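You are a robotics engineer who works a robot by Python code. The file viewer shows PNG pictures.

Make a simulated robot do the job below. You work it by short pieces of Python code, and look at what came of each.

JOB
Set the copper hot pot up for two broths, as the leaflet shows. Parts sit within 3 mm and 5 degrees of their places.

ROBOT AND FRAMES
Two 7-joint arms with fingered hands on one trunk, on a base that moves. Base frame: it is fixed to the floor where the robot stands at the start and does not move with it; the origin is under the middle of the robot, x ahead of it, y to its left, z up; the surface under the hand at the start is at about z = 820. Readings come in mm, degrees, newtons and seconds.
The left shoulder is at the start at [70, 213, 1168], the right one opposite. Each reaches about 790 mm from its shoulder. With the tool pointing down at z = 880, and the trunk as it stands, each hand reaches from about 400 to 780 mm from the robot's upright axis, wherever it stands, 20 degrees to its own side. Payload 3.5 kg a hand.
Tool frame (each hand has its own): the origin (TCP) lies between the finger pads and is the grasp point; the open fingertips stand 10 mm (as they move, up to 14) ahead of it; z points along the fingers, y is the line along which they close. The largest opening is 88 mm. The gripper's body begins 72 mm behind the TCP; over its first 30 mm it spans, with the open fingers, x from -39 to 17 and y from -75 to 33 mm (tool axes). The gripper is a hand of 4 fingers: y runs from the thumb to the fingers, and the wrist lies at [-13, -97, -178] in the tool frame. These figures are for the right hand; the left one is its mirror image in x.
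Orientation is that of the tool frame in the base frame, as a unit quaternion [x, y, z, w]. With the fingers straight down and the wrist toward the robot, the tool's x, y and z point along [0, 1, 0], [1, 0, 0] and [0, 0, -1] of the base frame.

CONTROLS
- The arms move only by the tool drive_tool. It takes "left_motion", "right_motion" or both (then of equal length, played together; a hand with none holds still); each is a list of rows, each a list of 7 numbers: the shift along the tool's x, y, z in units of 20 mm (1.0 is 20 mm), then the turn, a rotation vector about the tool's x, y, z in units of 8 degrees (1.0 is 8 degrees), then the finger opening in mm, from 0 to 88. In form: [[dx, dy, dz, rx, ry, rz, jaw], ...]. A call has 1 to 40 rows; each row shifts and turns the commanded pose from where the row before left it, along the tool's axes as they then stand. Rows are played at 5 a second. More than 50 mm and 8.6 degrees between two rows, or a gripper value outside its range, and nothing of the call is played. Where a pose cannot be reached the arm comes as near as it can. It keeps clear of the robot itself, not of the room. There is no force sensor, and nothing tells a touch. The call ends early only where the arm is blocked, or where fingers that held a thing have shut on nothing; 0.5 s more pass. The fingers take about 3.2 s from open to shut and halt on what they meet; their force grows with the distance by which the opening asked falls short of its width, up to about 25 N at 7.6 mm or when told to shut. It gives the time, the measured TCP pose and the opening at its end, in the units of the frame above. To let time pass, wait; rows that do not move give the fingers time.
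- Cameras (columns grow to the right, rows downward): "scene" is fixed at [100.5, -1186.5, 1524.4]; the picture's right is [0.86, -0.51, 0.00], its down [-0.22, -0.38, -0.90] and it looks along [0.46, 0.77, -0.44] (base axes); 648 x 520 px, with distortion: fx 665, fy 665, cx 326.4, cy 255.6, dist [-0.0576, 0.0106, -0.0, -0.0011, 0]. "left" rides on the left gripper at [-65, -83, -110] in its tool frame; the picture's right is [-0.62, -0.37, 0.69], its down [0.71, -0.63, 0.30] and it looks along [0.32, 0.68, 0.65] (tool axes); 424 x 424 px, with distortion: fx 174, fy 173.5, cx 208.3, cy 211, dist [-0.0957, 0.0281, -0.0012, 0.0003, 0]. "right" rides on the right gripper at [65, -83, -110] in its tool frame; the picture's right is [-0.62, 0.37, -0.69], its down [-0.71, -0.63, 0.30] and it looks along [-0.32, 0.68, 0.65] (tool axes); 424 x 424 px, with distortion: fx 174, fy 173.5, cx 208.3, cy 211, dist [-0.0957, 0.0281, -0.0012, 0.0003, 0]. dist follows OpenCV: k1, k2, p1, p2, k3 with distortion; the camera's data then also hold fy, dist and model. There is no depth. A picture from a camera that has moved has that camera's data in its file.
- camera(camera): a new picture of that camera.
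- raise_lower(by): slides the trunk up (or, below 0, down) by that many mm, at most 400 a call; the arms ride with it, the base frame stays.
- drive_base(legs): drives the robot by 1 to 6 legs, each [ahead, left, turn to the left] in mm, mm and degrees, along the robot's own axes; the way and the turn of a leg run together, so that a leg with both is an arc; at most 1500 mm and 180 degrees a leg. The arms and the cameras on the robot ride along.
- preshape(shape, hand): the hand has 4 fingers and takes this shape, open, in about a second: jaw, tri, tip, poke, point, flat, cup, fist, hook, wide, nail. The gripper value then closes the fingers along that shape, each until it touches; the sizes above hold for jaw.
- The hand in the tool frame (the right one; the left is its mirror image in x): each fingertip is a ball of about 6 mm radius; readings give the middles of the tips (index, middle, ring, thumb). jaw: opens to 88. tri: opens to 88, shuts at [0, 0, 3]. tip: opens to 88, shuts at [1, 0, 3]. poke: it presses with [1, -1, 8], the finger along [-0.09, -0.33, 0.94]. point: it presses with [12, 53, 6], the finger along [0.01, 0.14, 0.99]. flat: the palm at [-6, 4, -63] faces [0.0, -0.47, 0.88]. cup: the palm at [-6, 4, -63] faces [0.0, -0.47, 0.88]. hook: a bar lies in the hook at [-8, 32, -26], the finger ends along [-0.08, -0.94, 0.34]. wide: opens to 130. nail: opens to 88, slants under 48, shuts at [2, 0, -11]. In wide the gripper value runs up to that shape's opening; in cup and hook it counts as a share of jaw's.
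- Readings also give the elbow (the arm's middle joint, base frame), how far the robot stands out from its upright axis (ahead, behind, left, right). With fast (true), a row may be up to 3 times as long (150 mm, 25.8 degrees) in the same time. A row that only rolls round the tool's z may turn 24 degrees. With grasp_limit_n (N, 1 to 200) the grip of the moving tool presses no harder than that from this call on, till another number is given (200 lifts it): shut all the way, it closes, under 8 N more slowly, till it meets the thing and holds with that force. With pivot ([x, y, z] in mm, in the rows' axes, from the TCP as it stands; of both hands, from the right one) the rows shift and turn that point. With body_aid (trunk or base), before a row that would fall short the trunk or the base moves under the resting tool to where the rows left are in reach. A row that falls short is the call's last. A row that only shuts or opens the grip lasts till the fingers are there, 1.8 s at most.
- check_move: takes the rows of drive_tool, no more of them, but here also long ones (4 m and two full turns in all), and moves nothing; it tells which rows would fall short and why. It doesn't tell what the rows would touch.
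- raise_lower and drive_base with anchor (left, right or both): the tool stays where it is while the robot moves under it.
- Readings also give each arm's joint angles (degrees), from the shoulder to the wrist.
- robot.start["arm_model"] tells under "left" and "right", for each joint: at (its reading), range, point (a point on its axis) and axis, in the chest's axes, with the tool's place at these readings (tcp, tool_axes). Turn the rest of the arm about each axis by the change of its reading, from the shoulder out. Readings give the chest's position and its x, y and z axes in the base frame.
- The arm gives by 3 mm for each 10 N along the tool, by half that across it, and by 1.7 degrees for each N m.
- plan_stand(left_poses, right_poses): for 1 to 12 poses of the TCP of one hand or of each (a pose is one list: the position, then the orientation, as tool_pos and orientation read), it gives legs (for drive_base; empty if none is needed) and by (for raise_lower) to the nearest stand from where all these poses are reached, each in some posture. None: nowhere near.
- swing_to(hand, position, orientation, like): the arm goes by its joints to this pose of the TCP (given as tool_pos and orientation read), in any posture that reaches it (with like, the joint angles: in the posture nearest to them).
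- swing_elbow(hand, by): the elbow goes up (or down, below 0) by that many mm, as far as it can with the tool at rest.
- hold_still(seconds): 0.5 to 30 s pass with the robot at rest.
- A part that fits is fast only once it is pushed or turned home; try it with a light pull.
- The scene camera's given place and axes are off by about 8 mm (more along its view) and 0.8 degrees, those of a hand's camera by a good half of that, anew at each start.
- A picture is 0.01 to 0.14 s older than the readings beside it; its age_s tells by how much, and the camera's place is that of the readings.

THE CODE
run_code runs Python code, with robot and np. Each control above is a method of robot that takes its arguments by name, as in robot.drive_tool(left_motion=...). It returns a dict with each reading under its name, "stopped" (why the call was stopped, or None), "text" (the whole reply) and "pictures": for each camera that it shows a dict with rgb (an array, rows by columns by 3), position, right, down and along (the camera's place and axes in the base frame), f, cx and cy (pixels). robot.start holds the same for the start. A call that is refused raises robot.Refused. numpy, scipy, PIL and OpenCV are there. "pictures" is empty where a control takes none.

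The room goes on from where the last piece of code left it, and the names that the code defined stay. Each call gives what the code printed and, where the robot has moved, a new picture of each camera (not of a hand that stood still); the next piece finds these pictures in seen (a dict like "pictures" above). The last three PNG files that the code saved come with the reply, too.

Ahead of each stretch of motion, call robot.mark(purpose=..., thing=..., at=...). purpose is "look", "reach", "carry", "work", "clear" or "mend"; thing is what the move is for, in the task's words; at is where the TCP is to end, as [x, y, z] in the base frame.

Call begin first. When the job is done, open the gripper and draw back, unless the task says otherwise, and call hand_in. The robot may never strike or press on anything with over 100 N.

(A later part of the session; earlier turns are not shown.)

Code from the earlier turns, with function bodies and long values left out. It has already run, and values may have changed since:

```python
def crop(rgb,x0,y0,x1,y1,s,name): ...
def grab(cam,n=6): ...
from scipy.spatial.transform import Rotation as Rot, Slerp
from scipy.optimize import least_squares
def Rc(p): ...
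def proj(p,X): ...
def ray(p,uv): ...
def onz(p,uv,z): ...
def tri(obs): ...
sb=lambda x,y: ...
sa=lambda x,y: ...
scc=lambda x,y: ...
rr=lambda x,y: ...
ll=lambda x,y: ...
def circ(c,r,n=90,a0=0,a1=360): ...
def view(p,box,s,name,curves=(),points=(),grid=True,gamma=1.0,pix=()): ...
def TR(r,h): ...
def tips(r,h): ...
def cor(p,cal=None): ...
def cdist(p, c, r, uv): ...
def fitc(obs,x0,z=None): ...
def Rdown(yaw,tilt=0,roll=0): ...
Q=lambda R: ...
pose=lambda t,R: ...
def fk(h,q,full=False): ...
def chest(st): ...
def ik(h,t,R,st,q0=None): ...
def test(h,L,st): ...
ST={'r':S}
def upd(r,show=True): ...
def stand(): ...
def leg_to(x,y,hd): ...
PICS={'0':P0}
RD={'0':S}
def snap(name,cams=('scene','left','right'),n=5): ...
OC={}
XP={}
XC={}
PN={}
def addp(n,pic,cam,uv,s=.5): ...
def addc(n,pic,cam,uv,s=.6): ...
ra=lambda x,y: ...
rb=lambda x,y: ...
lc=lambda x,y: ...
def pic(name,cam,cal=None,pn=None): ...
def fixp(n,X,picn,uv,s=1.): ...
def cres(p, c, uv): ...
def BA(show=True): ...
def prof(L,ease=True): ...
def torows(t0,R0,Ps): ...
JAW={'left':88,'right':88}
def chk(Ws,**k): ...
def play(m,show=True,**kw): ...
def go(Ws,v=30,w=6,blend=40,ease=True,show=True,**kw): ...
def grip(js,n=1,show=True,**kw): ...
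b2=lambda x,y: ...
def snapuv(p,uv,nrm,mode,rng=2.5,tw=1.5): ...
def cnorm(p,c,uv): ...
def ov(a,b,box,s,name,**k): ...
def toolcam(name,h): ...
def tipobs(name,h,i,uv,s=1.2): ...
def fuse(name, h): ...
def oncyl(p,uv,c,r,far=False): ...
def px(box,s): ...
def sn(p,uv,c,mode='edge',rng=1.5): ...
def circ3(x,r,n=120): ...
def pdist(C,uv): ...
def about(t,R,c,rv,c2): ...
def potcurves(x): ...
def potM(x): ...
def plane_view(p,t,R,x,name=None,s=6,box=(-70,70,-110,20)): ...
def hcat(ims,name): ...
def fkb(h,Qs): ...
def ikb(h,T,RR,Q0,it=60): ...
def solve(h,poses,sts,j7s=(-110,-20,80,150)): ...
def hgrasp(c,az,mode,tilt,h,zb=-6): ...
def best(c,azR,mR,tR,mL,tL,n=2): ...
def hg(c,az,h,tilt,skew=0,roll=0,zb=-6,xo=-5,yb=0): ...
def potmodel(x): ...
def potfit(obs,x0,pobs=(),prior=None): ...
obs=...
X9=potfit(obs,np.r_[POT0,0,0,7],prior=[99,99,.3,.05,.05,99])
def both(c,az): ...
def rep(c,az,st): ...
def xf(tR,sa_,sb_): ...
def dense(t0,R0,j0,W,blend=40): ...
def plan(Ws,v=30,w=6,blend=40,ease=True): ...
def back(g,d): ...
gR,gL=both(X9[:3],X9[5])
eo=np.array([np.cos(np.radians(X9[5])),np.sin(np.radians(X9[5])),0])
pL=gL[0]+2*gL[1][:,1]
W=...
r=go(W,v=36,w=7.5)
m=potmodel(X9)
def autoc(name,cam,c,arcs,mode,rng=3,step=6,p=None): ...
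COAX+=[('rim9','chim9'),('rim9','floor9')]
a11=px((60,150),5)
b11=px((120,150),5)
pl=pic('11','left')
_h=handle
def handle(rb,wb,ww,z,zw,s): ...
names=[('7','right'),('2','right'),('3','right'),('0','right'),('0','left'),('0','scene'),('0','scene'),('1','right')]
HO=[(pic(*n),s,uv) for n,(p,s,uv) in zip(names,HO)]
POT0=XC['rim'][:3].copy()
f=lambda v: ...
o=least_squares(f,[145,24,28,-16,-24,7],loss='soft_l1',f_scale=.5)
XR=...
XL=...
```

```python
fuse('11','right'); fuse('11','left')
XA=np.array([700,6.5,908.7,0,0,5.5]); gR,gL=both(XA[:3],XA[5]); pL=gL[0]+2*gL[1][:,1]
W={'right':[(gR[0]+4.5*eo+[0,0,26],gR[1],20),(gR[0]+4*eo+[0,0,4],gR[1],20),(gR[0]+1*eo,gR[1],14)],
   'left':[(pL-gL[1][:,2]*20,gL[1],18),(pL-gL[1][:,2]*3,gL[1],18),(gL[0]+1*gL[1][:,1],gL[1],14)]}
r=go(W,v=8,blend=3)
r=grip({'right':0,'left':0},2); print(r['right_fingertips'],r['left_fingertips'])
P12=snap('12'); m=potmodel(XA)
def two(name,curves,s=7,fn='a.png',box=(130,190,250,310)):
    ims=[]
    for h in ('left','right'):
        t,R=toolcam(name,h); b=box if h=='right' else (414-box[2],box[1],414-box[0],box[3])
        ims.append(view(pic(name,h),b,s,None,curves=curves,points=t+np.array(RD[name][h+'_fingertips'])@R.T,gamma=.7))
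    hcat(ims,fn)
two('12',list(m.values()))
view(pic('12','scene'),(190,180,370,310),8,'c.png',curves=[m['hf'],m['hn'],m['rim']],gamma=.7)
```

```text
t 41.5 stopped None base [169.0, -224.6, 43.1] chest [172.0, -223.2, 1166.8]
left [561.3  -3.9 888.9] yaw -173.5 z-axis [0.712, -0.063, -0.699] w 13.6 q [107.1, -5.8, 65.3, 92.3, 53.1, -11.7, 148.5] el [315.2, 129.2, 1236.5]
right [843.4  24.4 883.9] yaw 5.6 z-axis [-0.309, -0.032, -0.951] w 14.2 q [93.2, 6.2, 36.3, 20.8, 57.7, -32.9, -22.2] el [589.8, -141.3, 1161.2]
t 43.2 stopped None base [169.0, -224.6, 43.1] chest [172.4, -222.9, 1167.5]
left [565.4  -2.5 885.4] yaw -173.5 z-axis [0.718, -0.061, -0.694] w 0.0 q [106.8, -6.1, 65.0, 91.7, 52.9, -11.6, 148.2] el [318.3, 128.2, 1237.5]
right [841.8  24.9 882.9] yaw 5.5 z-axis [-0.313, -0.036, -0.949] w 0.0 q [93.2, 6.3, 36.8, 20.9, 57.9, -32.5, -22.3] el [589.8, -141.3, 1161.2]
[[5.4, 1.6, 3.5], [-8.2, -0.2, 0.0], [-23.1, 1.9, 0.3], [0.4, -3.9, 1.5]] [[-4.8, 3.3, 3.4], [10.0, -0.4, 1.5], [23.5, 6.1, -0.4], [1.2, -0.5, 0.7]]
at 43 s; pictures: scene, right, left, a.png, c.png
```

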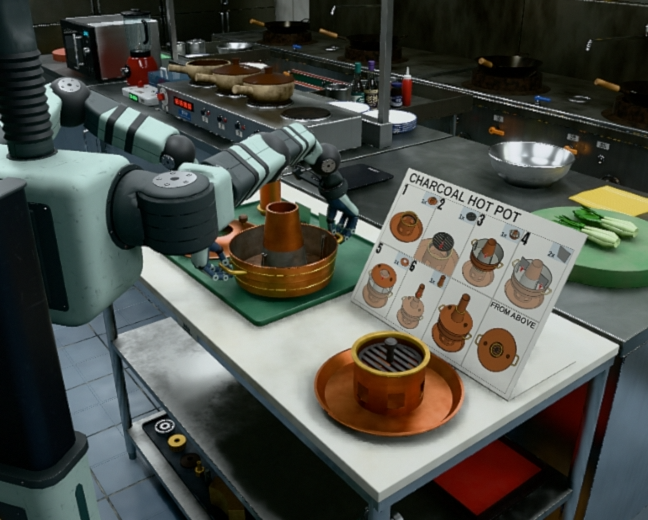

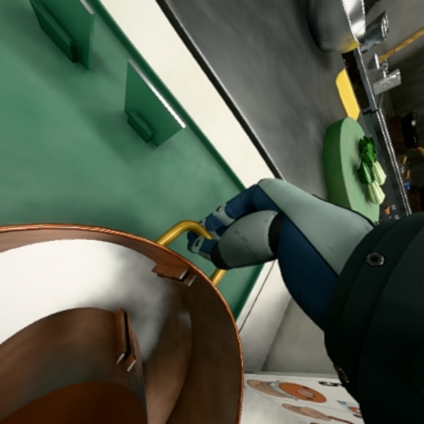

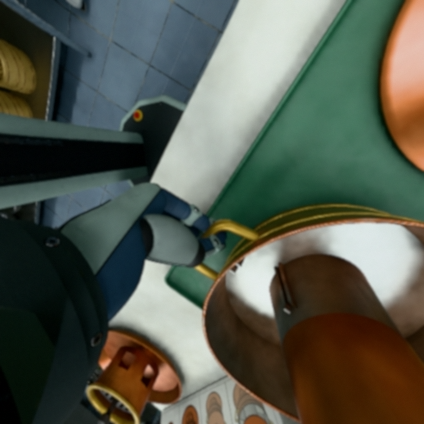

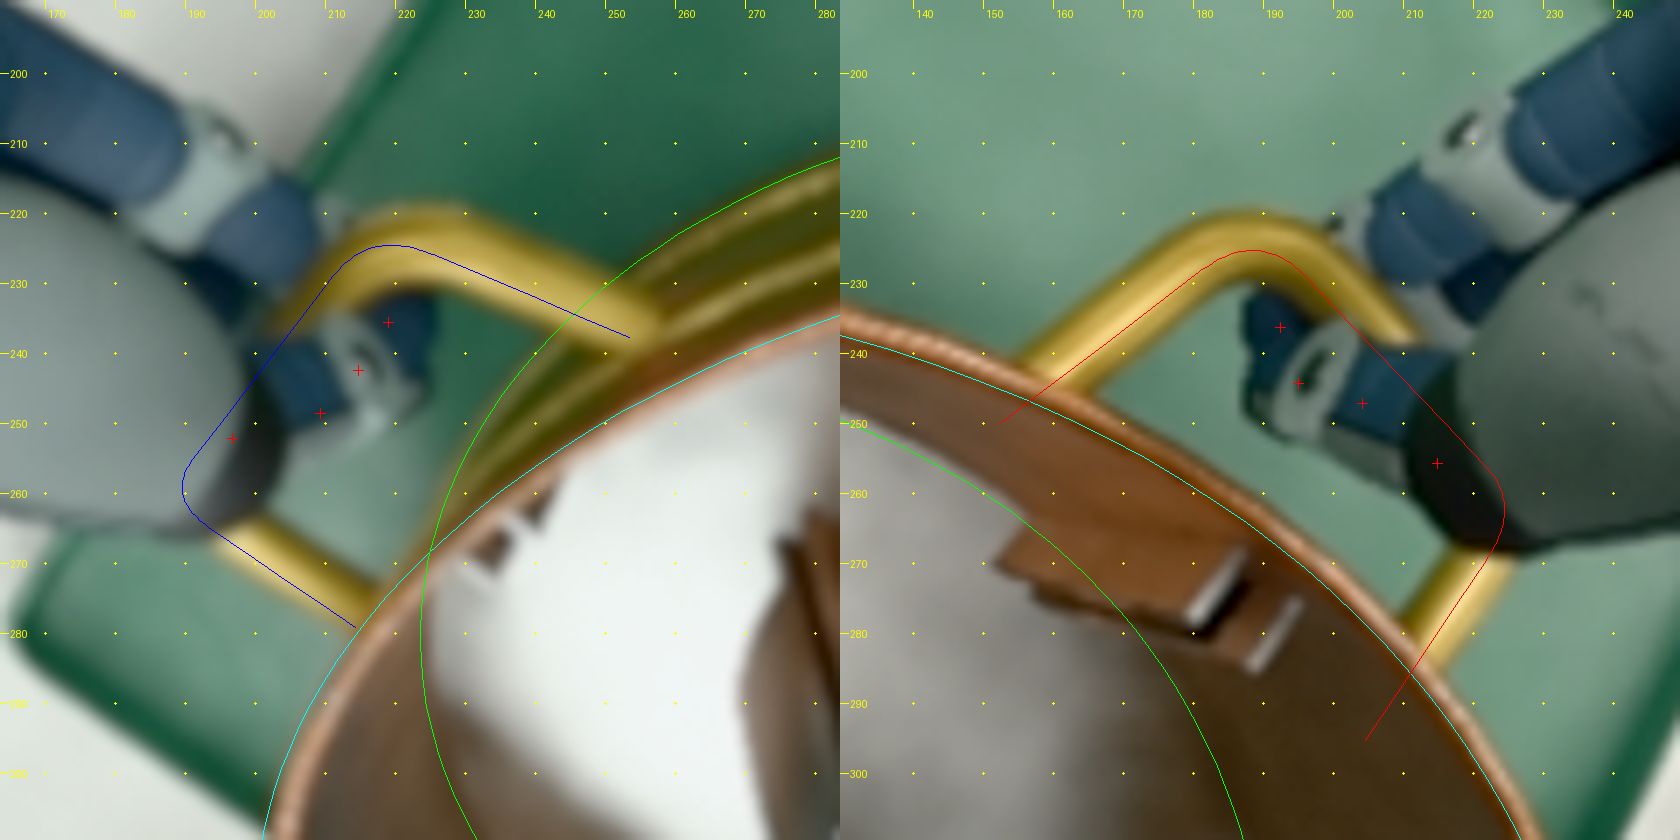

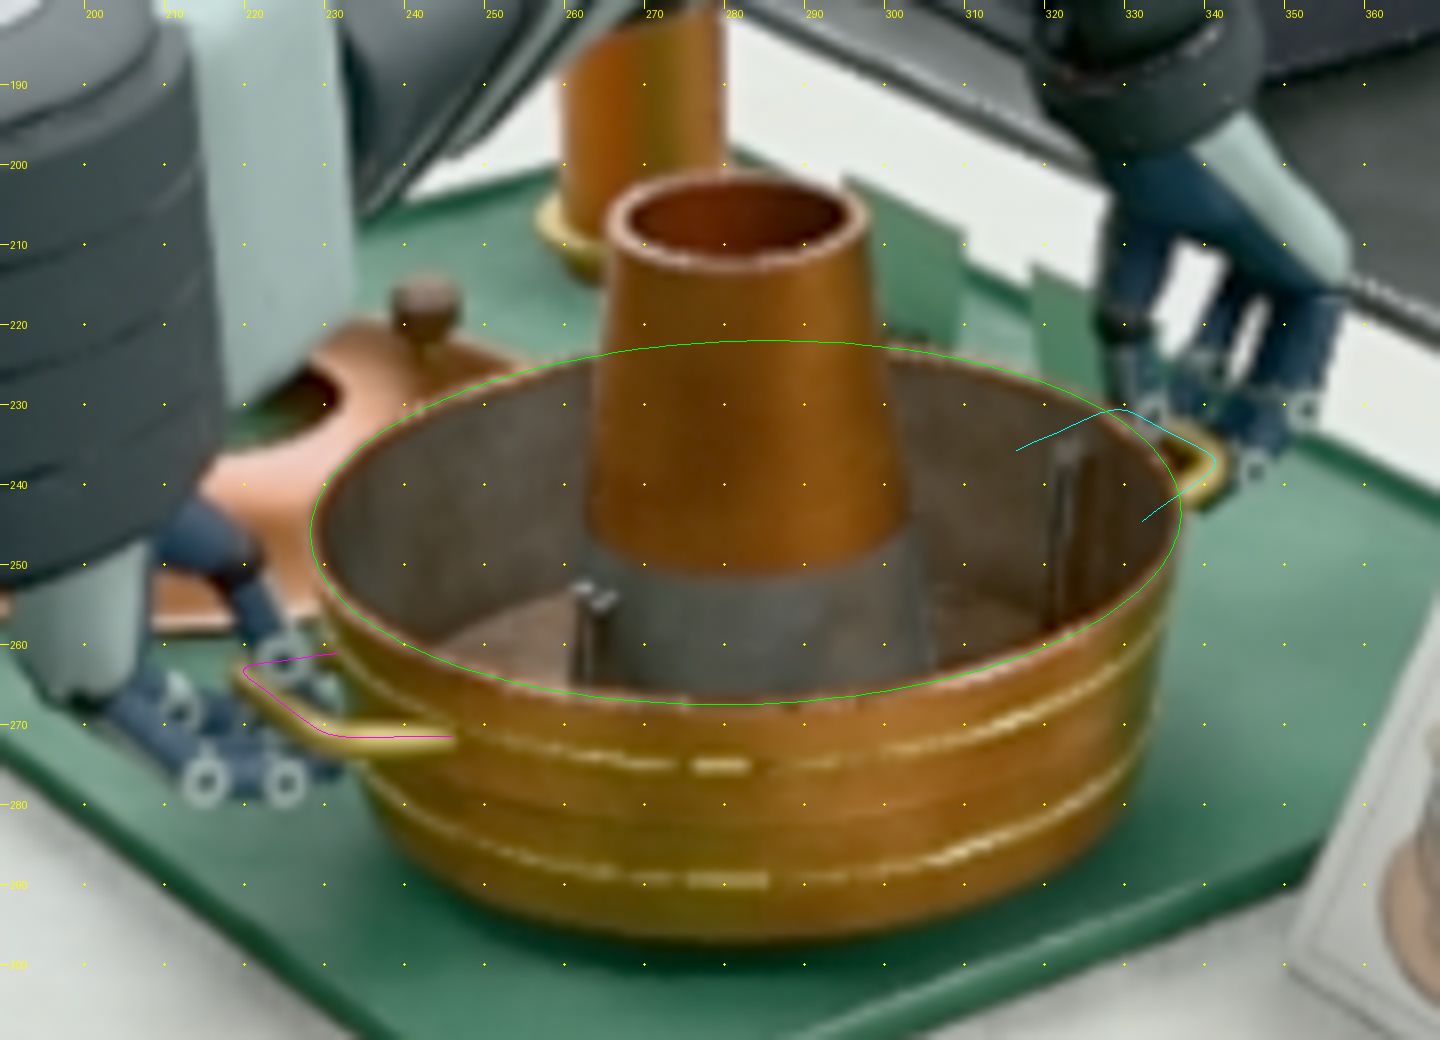

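```python
def rigid(c,K,v=20,w=4,blend=40,hands=('left','right')):
    # K: list of (centre, rotvec deg) waypoints of the held body, relative to its pose now
    c=np.array(c,float); V=dense(c,np.eye(3),0,[(k[0],Rot.from_rotvec(np.radians(k[1])).as_matrix(),0) for k in K],blend)
    Rq=Rot.from_quat(V[:,3:7]); da=np.degrees((Rq[1:]*Rq[:-1].inv()).magnitude())
    s=np.r_[0,np.cumsum(np.maximum(np.maximum(np.linalg.norm(np.diff(V[:,:3],axis=0),axis=1)/v,da/w),1e-7))]; u=prof(s[-1])
    X=np.stack([np.interp(u*s[-1],s,V[:,k]) for k in range(7)],1); out={}
    for h in hands:
        t,R=TR(ST['r'],h); out[h+'_motion']=torows(t,R,[(x[:3]+Rot.from_quat(x[3:]).apply(t-c),Rot.from_quat(x[3:]).as_matrix()@R,JAW[h]) for x in X])
    return out
fuse('12','right'); fuse('12','left')
robot.mark(purpose='carry',thing='pot',at=[673,-595,955])
r=play(rigid(XA[:3],[(XA[:3]+[0,0,30],[0,0,0])],v=8)); print(r['right_fingertips'],r['left_fingertips'])
P13=snap('13'); m=potmodel(XA+[0,0,24,0,0,0])
two('13',list(m.values()),s=3,box=(0,150,270,424))
view(pic('13','scene'),(190,170,370,310),8,'c.png',curves=[m['hf'],m['hn'],m['rim'],m['chim']],gamma=.7)
```

```text
t 44.8 stopped None base [168.9, -224.6, 43.1] chest [172.9, -221.0, 1168.1]
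left [564.5  -1.7 914.4] yaw -173.3 z-axis [0.714, -0.064, -0.698] w 0.0 q [110.2, -5.0, 67.4, 93.1, 54.6, -14.4, 149.0] el [312.3, 128.9, 1257.7]
right [840.6  25.5 909.4] yaw 5.5 z-axis [-0.315, -0.036, -0.948] w 0.0 q [96.0, 6.1, 38.0, 20.8, 61.9, -33.1, -25.2] el [591.0, -138.9, 1176.1]
[[5.4, 1.6, 3.5], [-8.2, -0.2, 0.0], [-23.1, 1.9, 0.3], [0.4, -3.9, 1.5]] [[-5.8, 3.7, 2.2], [9.4, 0.1, 0.8], [21.6, 5.8, -0.1], [0.2, -1.1, 1.6]]
at 45 s; pictures: scene, right, left, a.png, c.png
```

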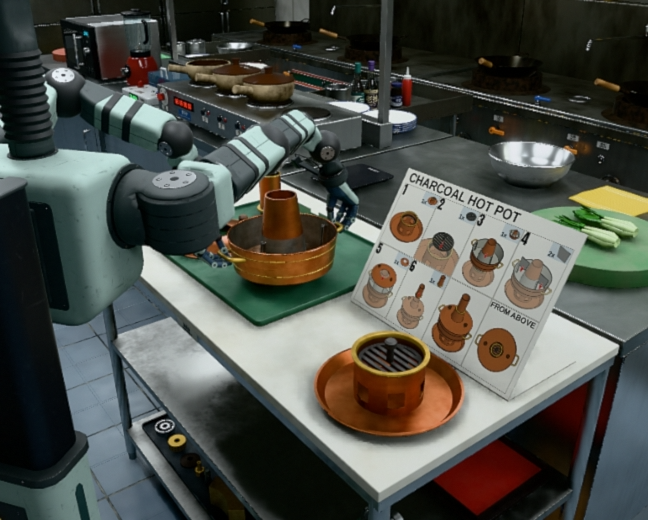

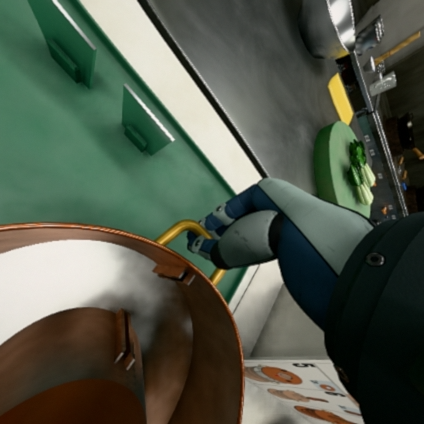

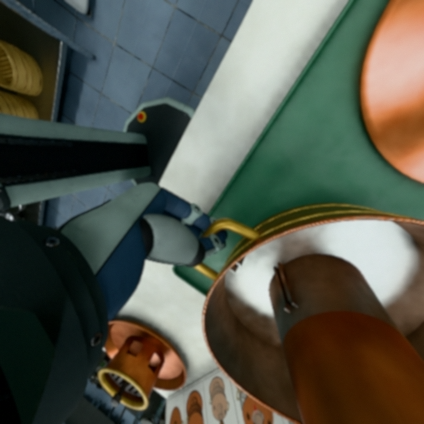

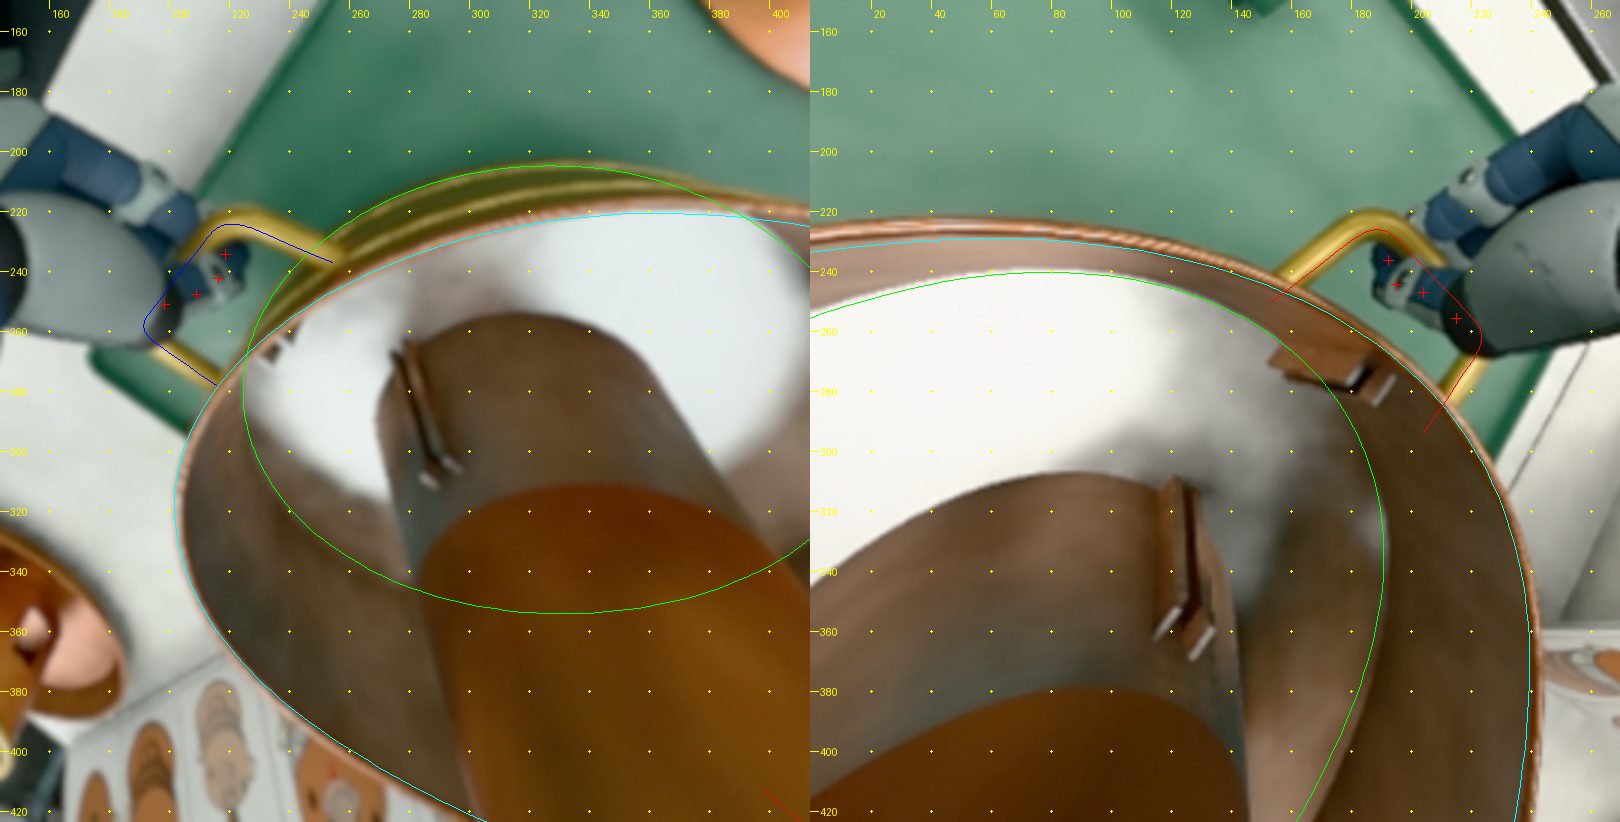

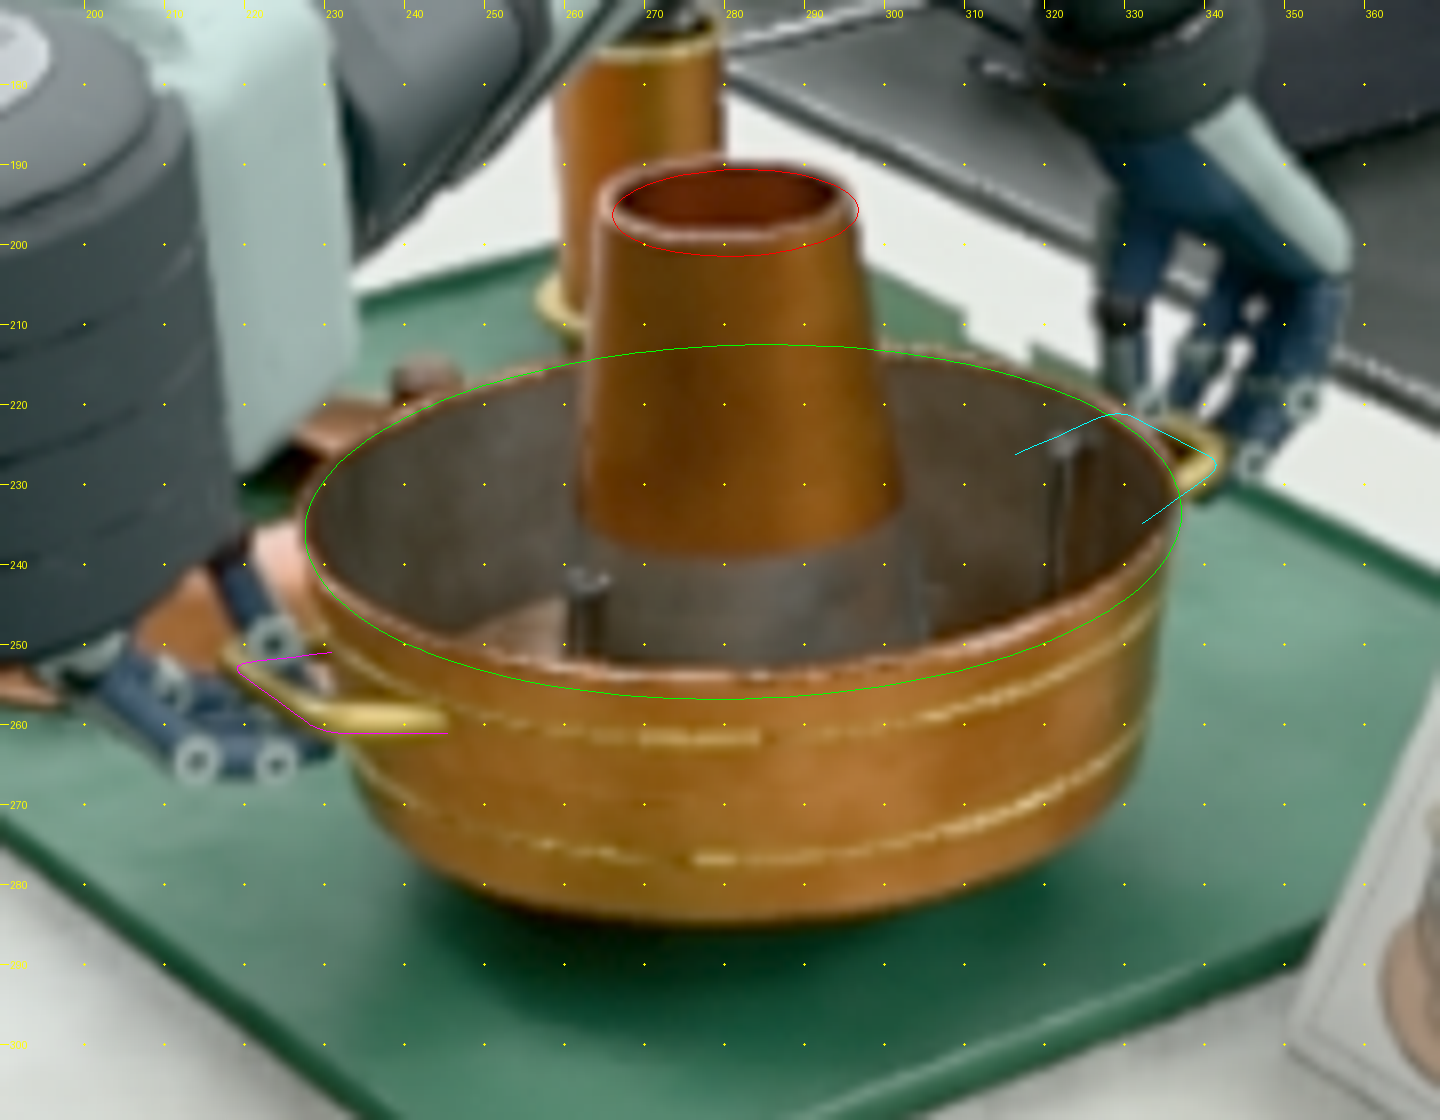

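```python
fuse('13','right'); fuse('13','left')
S2=(170,-390,0,1168); cur=stand()
c0=np.array([699.5,7.5,936]); cm=xf(([657,-451,1044],np.eye(3)),S2,cur)[0]; dy=(-83.5+cur[2]-S2[2])-5.5; print(cm,dy)
mv=rigid(c0,[(c0+[-25,5,60],[0,0,-5]),(cm,[0,0,dy])],v=18,w=4,blend=40)
print(len(mv['left_motion']),robot.check_move(**mv)['text'])
```

```text
[ 566.17   63.61 1044.1 ] -45.9
15 every row is in reach
left fingertips at the last pose, as now bent (base frame): [[467.0, 158.0, 1019.0], [458.0, 147.0, 1024.0], [445.0, 141.0, 1022.0], [464.0, 153.0, 1024.0]]
right fingertips at the last pose, as now bent (base frame): [[681.0, -25.0, 1017.0], [672.0, -34.0, 1020.0], [663.0, -46.0, 1020.0], [674.0, -25.0, 1021.0]]
at 45 s; pictures: scene
```

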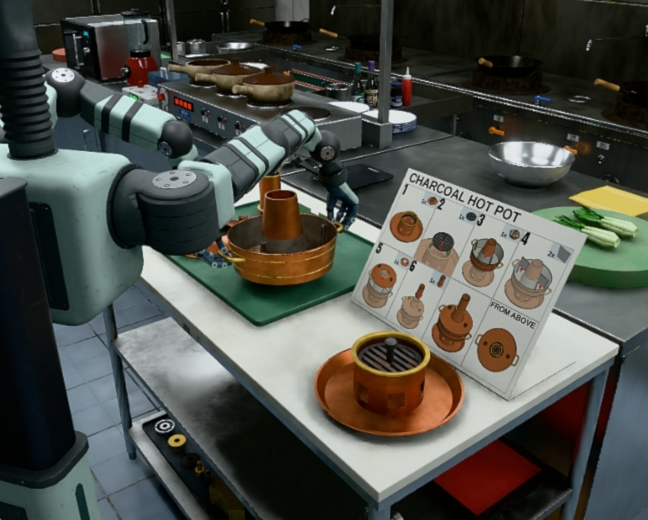

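```python
for z in (170,205,240):
    X=onz(pic('11','left'),[(170,99),(191,107),(207,121),(145,104),(127,125)],z)[:,:2]-[169,-224.6]; print(z,np.linalg.norm(X,axis=1).round(0),(np.degrees(np.arctan2(X[:,1],X[:,0]))-43).round(0))
r=play(mv); print(r['right_fingertips'],r['left_fingertips'])
```

```text
170 [279. 264. 263. 301. 315.] [  83.   58.   35.  112. -218.]
205 [270. 264. 267. 282. 288.] [  79.   54.   33.  108. -220.]
240 [263. 264. 272. 264. 261.] [  75.   51.   30.  105. -223.]
t 48.3 stopped None base [169.0, -224.6, 43.1] chest [170.6, -220.8, 1167.2]
left [ 464.3  155.2 1024.2] yaw 140.5 z-axis [0.449, -0.564, -0.693] w 0.0 q [130.4, 21.2, 53.0, 97.1, 56.3, -42.2, 78.4] el [181.5, 196.8, 1339.3]
right [ 676.2  -27.1 1019.1] yaw -40.2 z-axis [-0.239, 0.2, -0.95] w 0.0 q [136.2, 13.0, 37.7, 94.2, 68.8, -33.0, 56.4] el [556.1, -221.2, 1361.6]
[[5.4, 1.6, 3.5], [-8.2, -0.2, 0.0], [-22.7, -0.8, -1.1], [0.4, -3.9, 1.5]] [[-5.8, 3.7, 2.2], [9.1, -2.0, 1.2], [23.6, 4.9, 0.2], [0.2, -1.1, 1.6]]
at 48 s; pictures: scene, right, left
```

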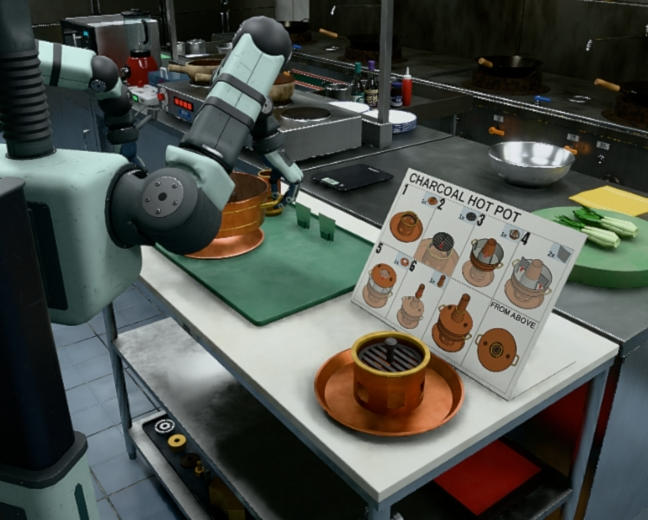

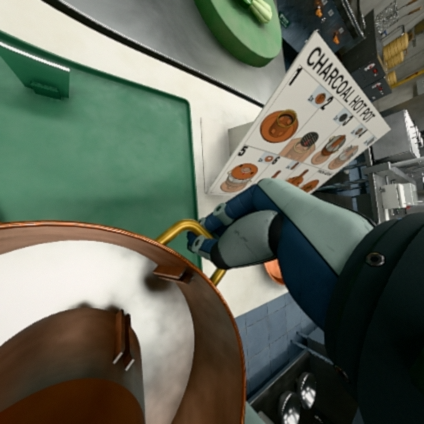

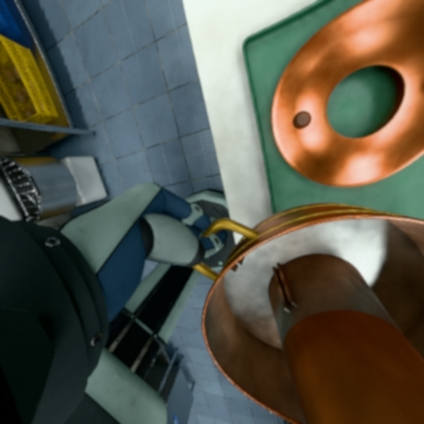

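```python
P14=snap('14')
r=upd(robot.drive_base(legs=[leg_to(*S2[:3])])); print(r['right_fingertips'],r['left_fingertips'])
P15=snap('15')
def carried(X,a,b,hs=('left','right')):
    # body pose carried along by the two hands from snapshot a to b
    A=[toolcam(a,h)[0] for h in hs]; B=[toolcam(b,h)[0] for h in hs]; az=lambda P:np.degrees(np.arctan2(*(P[1]-P[0])[1::-1])); d=az(B)-az(A)
    return np.r_[np.mean(B,0)+Rot.from_euler('z',d,degrees=True).apply(X[:3]-np.mean(A,0)),X[3:5],X[5]+d]
XB=carried(XA+[1,0,0,0,0,0],'12','15'); print(XB); m=potmodel(XB)
two('15',list(m.values())+[circ(XC['dish'],XC['dish'][3])],s=3,box=(0,150,270,424))
view(pic('15','scene'),(290,170,510,450),5,'c.png',curves=[m['hf'],m['hn'],m['rim'],m['chim'],circ(XC['st'],XC['st'][3])],gamma=.7)
```

```text
t 50.8 stopped None base [171.6, -389.1, -0.1] chest [175.3, -389.1, 1167.6]
left [ 645.8 -315.7 1023.1] yaw 97.2 z-axis [-0.058, -0.718, -0.694] w 0.0 q [130.4, 21.2, 53.0, 97.0, 56.4, -42.2, 78.4] el [465.7, -93.4, 1338.9]
right [ 674.6 -591.9 1020.1] yaw -83.4 z-axis [-0.04, 0.31, -0.95] w 0.0 q [136.2, 12.9, 37.7, 94.1, 68.8, -33.1, 56.4] el [455.6, -652.8, 1362.8]
[[5.4, 1.6, 3.5], [-8.2, -0.2, 0.0], [-22.7, -0.8, -1.1], [0.4, -3.9, 1.5]] [[-6.4, 3.1, 2.9], [9.1, -2.0, 1.2], [22.2, 4.8, -0.3], [0.2, -1.1, 1.6]]
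[ 655.38 -452.5  1046.6     0.      0.    -83.55]
at 51 s; pictures: scene, right, left, a.png, c.png
```

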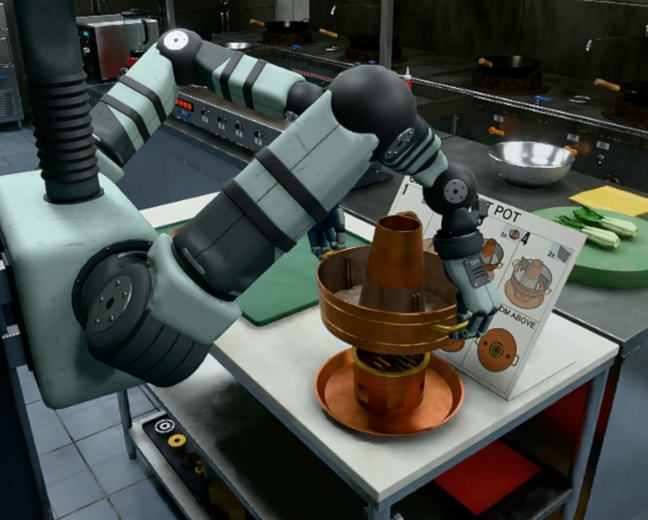

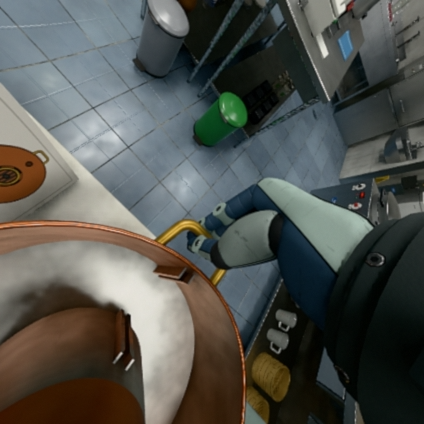

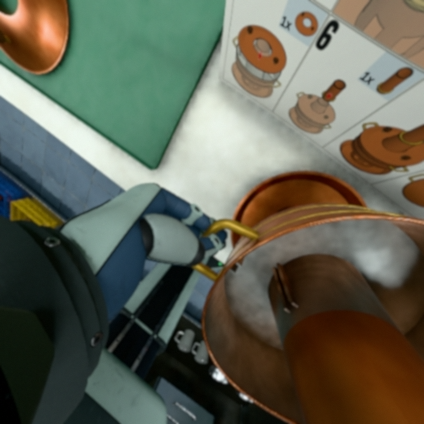

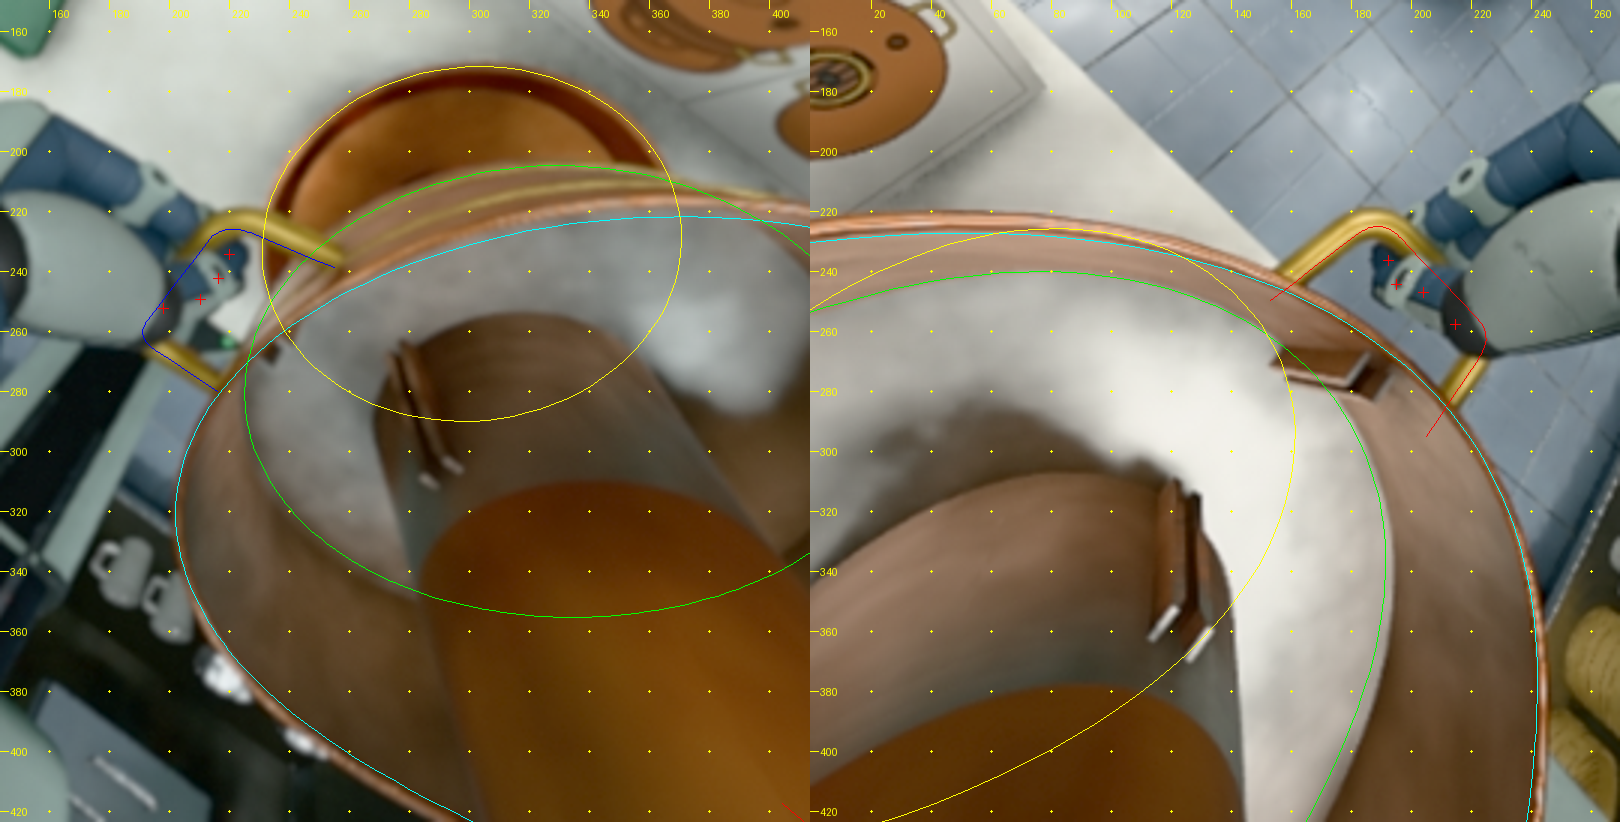

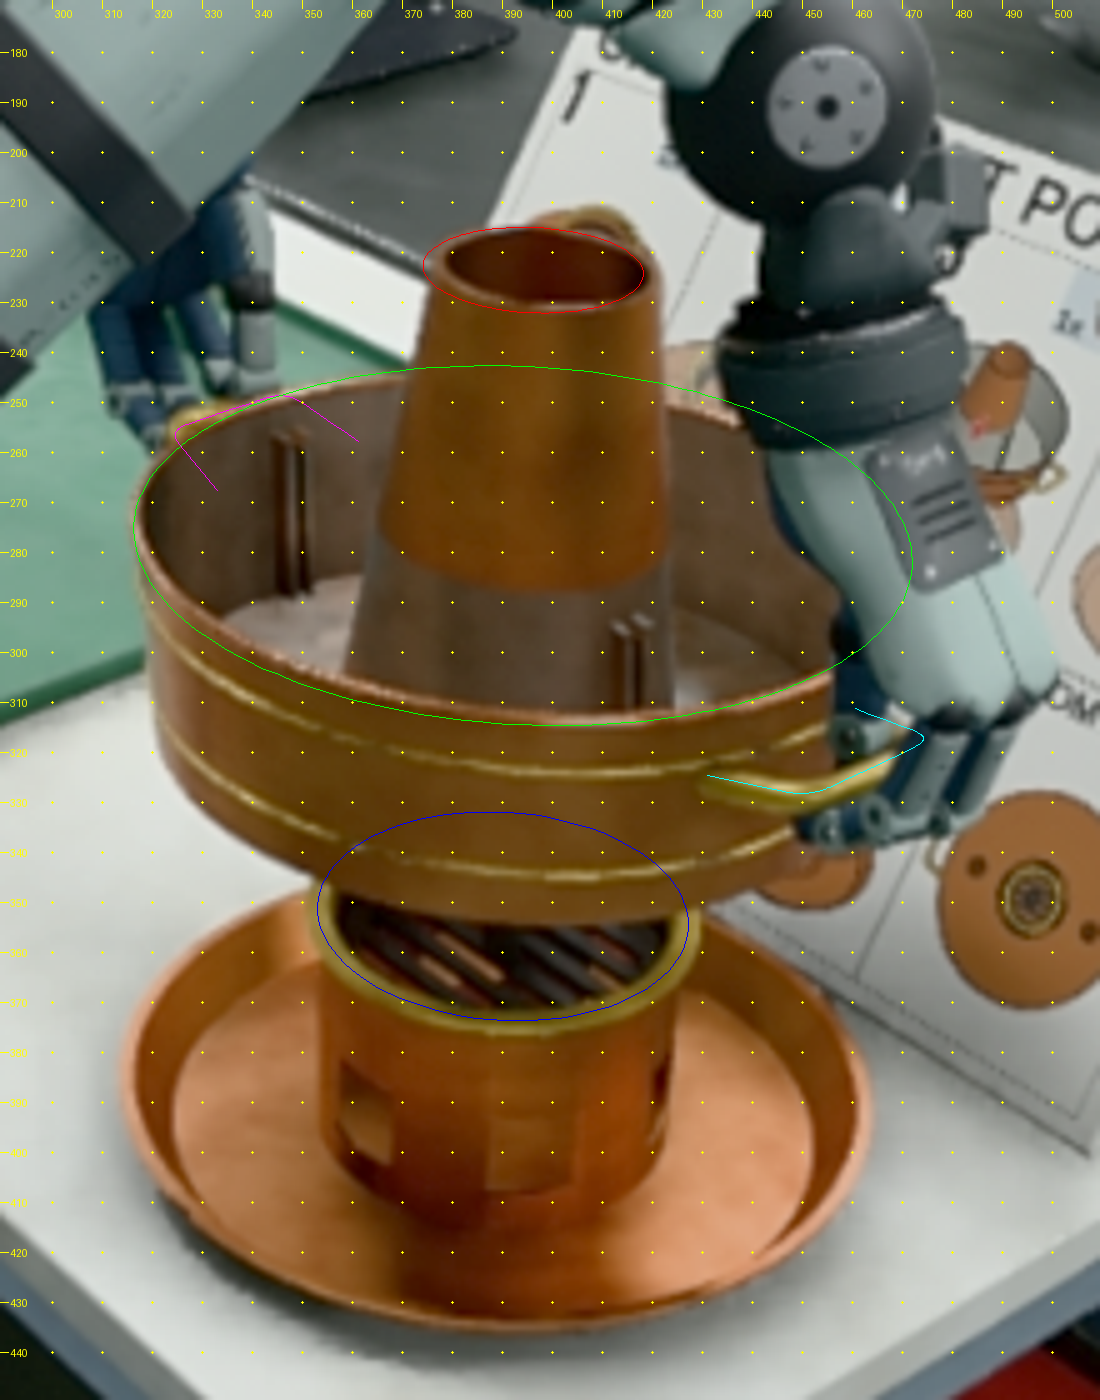

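```python
pl,pr,ps=[pic('15',c) for c in ('left','right','scene')]
aL=px((144,150),3); aR=lambda L:px((0,150),3)([(x-810,y) for x,y in L]); aS=px((290,170),5); cR=np.r_[XB[:3],118.3]
OB={'rimR':sn(pr,aR([(830,224),(980,219),(1130,238),(1270,288),(1390,365),(1480,465),(1530,580),(1544,700),(1537,800)]),cR,1.6,1.5),
'flR':sn(pr,aR([(830,299),(930,278),(1040,271),(1150,283),(1240,317),(1365,440),(1393,540),(1383,660),(1340,775)]),cR-[0,0,69,9],'edge',2),
'hR':aR([(1290,273),(1330,242),(1355,225),(1378,221),(1400,232),(1420,252),(1472,368),(1455,392)]),
'rimL':sn(pl,aL([(790,211),(680,203),(560,213),(440,243),(330,298),(240,375),(187,470),(182,560),(230,660),(330,745),(450,810)]),cR,1.2,1.5),
'hL':aL([(335,255),(290,235),(250,221),(222,223),(195,246),(170,355),(205,377)]),
'rimS':sn(ps,aS([(390,378),(290,400),(200,437),(150,485),(140,530),(175,598),(280,665),(420,705),(580,720),(700,711),(810,680),(680,403),(730,420)]),cR,.9,1.2),
'chS':aS([(438,260),(460,238),(520,227),(590,235),(640,255),(655,277),(630,298),(560,307),(490,298),(452,280)]),
'hS':aS([(720,786),(770,793),(810,794),(845,782),(880,765)])}
def fitheld(name,x0,sobs):
    pl,pr,ps=[pic(name,c) for c in ('left','right','scene')]
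    return potfit([(pr,'rim',OB['rimR']),(pr,'floor',OB['flR']),(pr,'hf',OB['hR']),(pl,'rim',OB['rimL']),(pl,'hn',OB['hL'])]+sobs,x0)
so=[(ps,'rim',OB['rimS']),(ps,'chim',OB['chS']),(ps,'hf',OB['hS'])]
for X in (fitheld('15',XB,[]),potfit(so,XB),fitheld('15',XB,so)): print('  foot',X[:3]+potM(X)@[0,0,-85])
XB=X; m=potmodel(XB); print(XC['st'])
two('15',list(m.values())+[circ(XC['dish'],XC['dish'][3])],s=3,box=(0,150,270,424))
view(ps,(290,170,510,450),5,'c.png',curves=[m['hf'],m['hn'],m['rim'],m['chim'],circ(XC['st'],XC['st'][3])],gamma=.7)
```

```text
pot [ 658.55 -451.83 1046.96   -0.77    2.5   -83.56] rms 1.26
pot [ 654.57 -454.92 1047.43   -0.22    2.69  -85.53] rms 0.26
pot [ 657.85 -452.51 1045.54   -0.48    2.57  -83.74] rms 1.14
  foot [ 654.84 -452.97  962.05]
  foot [ 650.59 -455.24  962.53]
  foot [ 654.04 -453.22  960.62]
[ 657.3  -450.79  904.27   60.24]
at 51 s; pictures: a.png, c.png
```

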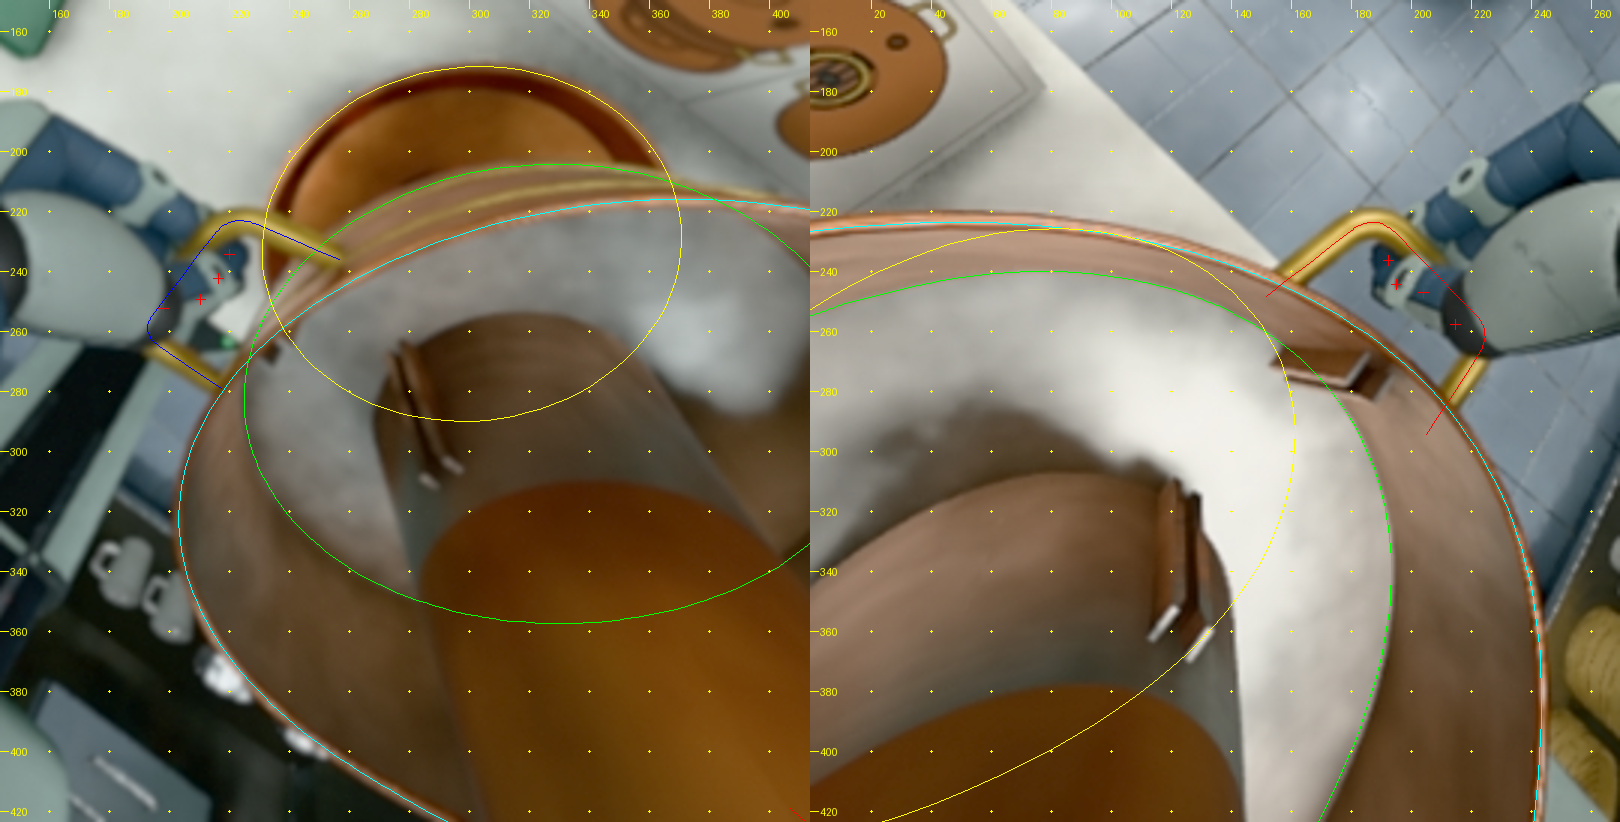

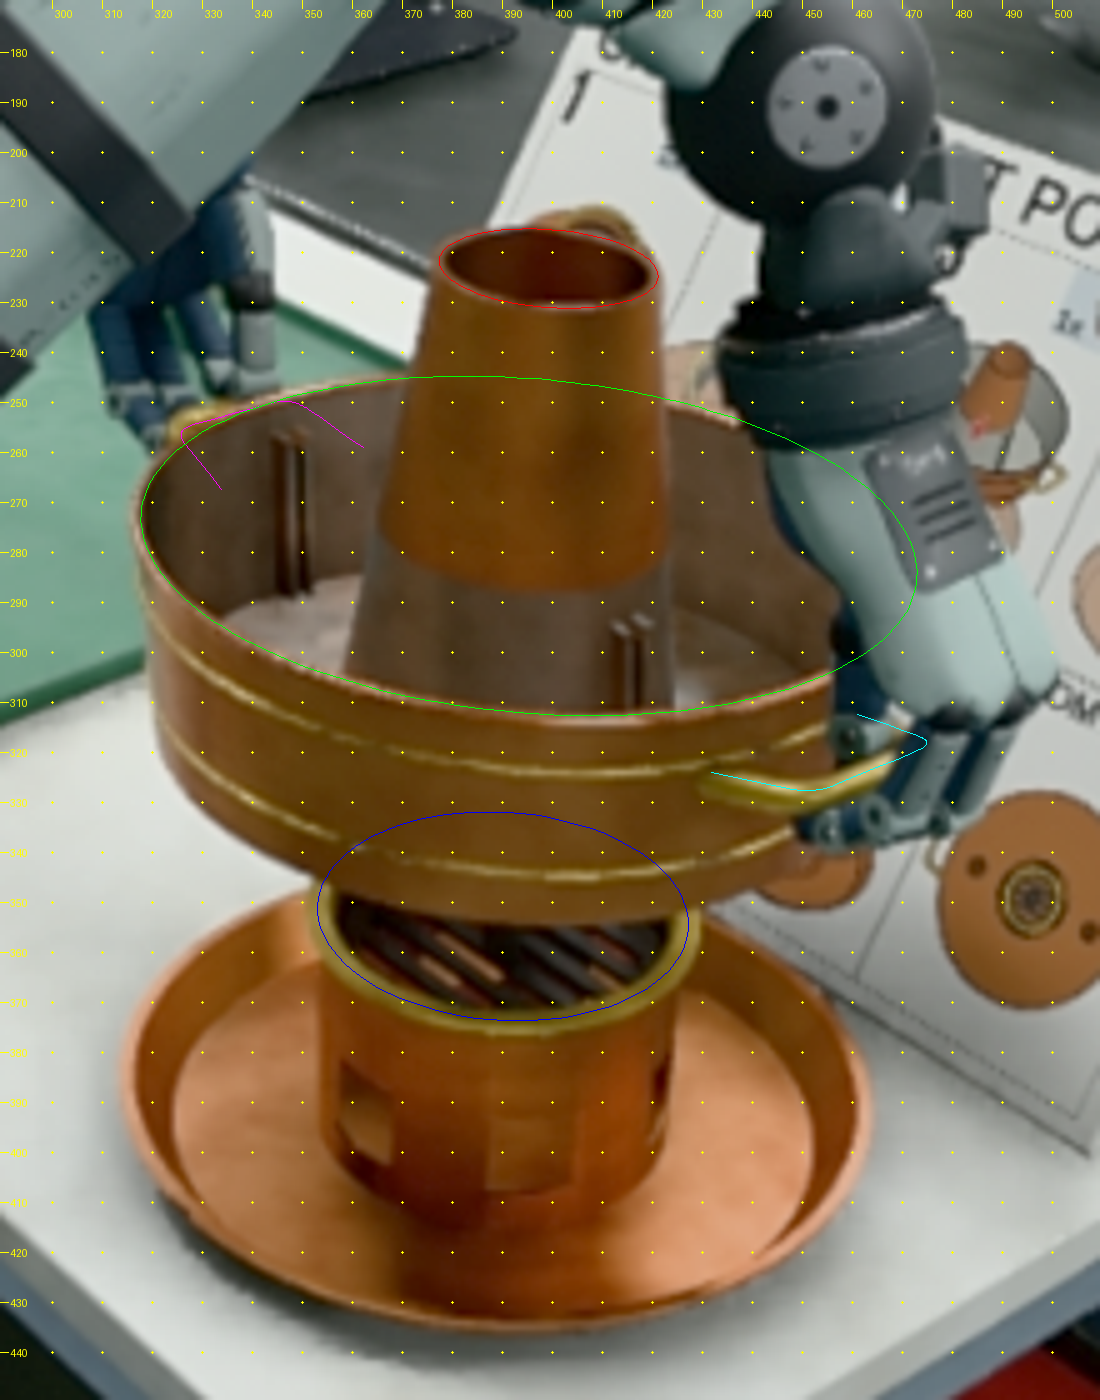

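```python
fuse('15','right'); fuse('15','left')
SC=np.array([657.3,-450.9])
r=play(rigid([657.6,-452.2,1046],[(np.r_[SC,1020],[.5,-2.55,.3]),(np.r_[SC,1001],[.5,-2.55,.3])],v=10,w=1.5,blend=10))
P16=snap('16')
def resnap(p0,X0,p1,X1,k,uv,mode,rng=1.5):
    # carry picked points over to a new picture by the model, and snap them again
    A=proj(p0,potmodel(X0)[k]); B=proj(p1,potmodel(X1)[k]); i=np.argmin(((np.array(uv)[:,None]-A[1:-1])**2).sum(2),1)+1
    t=B[i+1]-B[i-1]; t/=np.linalg.norm(t,axis=1)[:,None]; return snapuv(p1,B[i],np.c_[t[:,1],-t[:,0]],mode,rng)[0]
def refit(name,x0):
    X=fitheld(name,x0,[]); ps=pic(name,'scene'); pr=pic(name,'right'); pl=pic(name,'left')
    for it in range(2):
        so=[(ps,'rim',resnap(pic('15','scene'),XB,ps,X,'rim',OB['rimS'],.9,2)),(ps,'chim',resnap(pic('15','scene'),XB,ps,X,'chim',OB['chS'][3:],1.,1.5))]
        ho=[(pr,'rim',resnap(pic('15','right'),XB,pr,X,'rim',OB['rimR'],1.6,4)),(pr,'floor',resnap(pic('15','right'),XB,pr,X,'floor',OB['flR'],'edge',3)),(pl,'rim',resnap(pic('15','left'),XB,pl,X,'rim',OB['rimL'],1.2,2.5)),(pr,'hf',OB['hR']),(pl,'hn',OB['hL'])]
        X=potfit(so+ho,X)
    Xs=potfit(so,X,prior=[5,5,.5,2,2,.1]); m=potmodel(X)
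    two(name,list(m.values())+[circ(XC['dish'],XC['dish'][3])],s=3,box=(0,150,270,424))
    view(ps,(290,200,510,450),5,'c.png',curves=[m['hf'],m['hn'],m['rim'],m['chim'],circ(XC['dishf'],XC['dishf'][3])],pix=np.concatenate([o[2] for o in so]),gamma=.7)
    return X,Xs
X16,X16s=refit('16',np.r_[SC,1001,0,0,-83.5])
```

```text
t 52.8 stopped None base [171.6, -389.2, -0.1] chest [175.3, -390.4, 1167.3]
left [ 646.6 -316.8  979.8] yaw 94.9 z-axis [-0.025, -0.713, -0.701] w 0.0 q [125.9, 22.4, 52.2, 101.0, 52.8, -32.8, 81.0] el [479.0, -88.6, 1318.7]
right [ 675.9 -593.2  974.3] yaw -82.4 z-axis [0.006, 0.319, -0.948] w 0.0 q [131.4, 14.8, 38.2, 98.2, 64.6, -24.3, 62.8] el [471.6, -665.0, 1344.0]
pot [ 656.31 -452.7  1001.98    0.2     0.05  -83.65] rms 1.40
pot [ 656.27 -452.72 1001.66    0.04    0.17  -83.58] rms 1.03
pot [ 656.26 -452.81 1001.38    0.01    0.35  -83.57] rms 1.00
pot [ 656.04 -451.61 1001.45    0.62    0.2   -83.57] rms 0.73
at 53 s; pictures: scene, right, left, a.png, c.png
```

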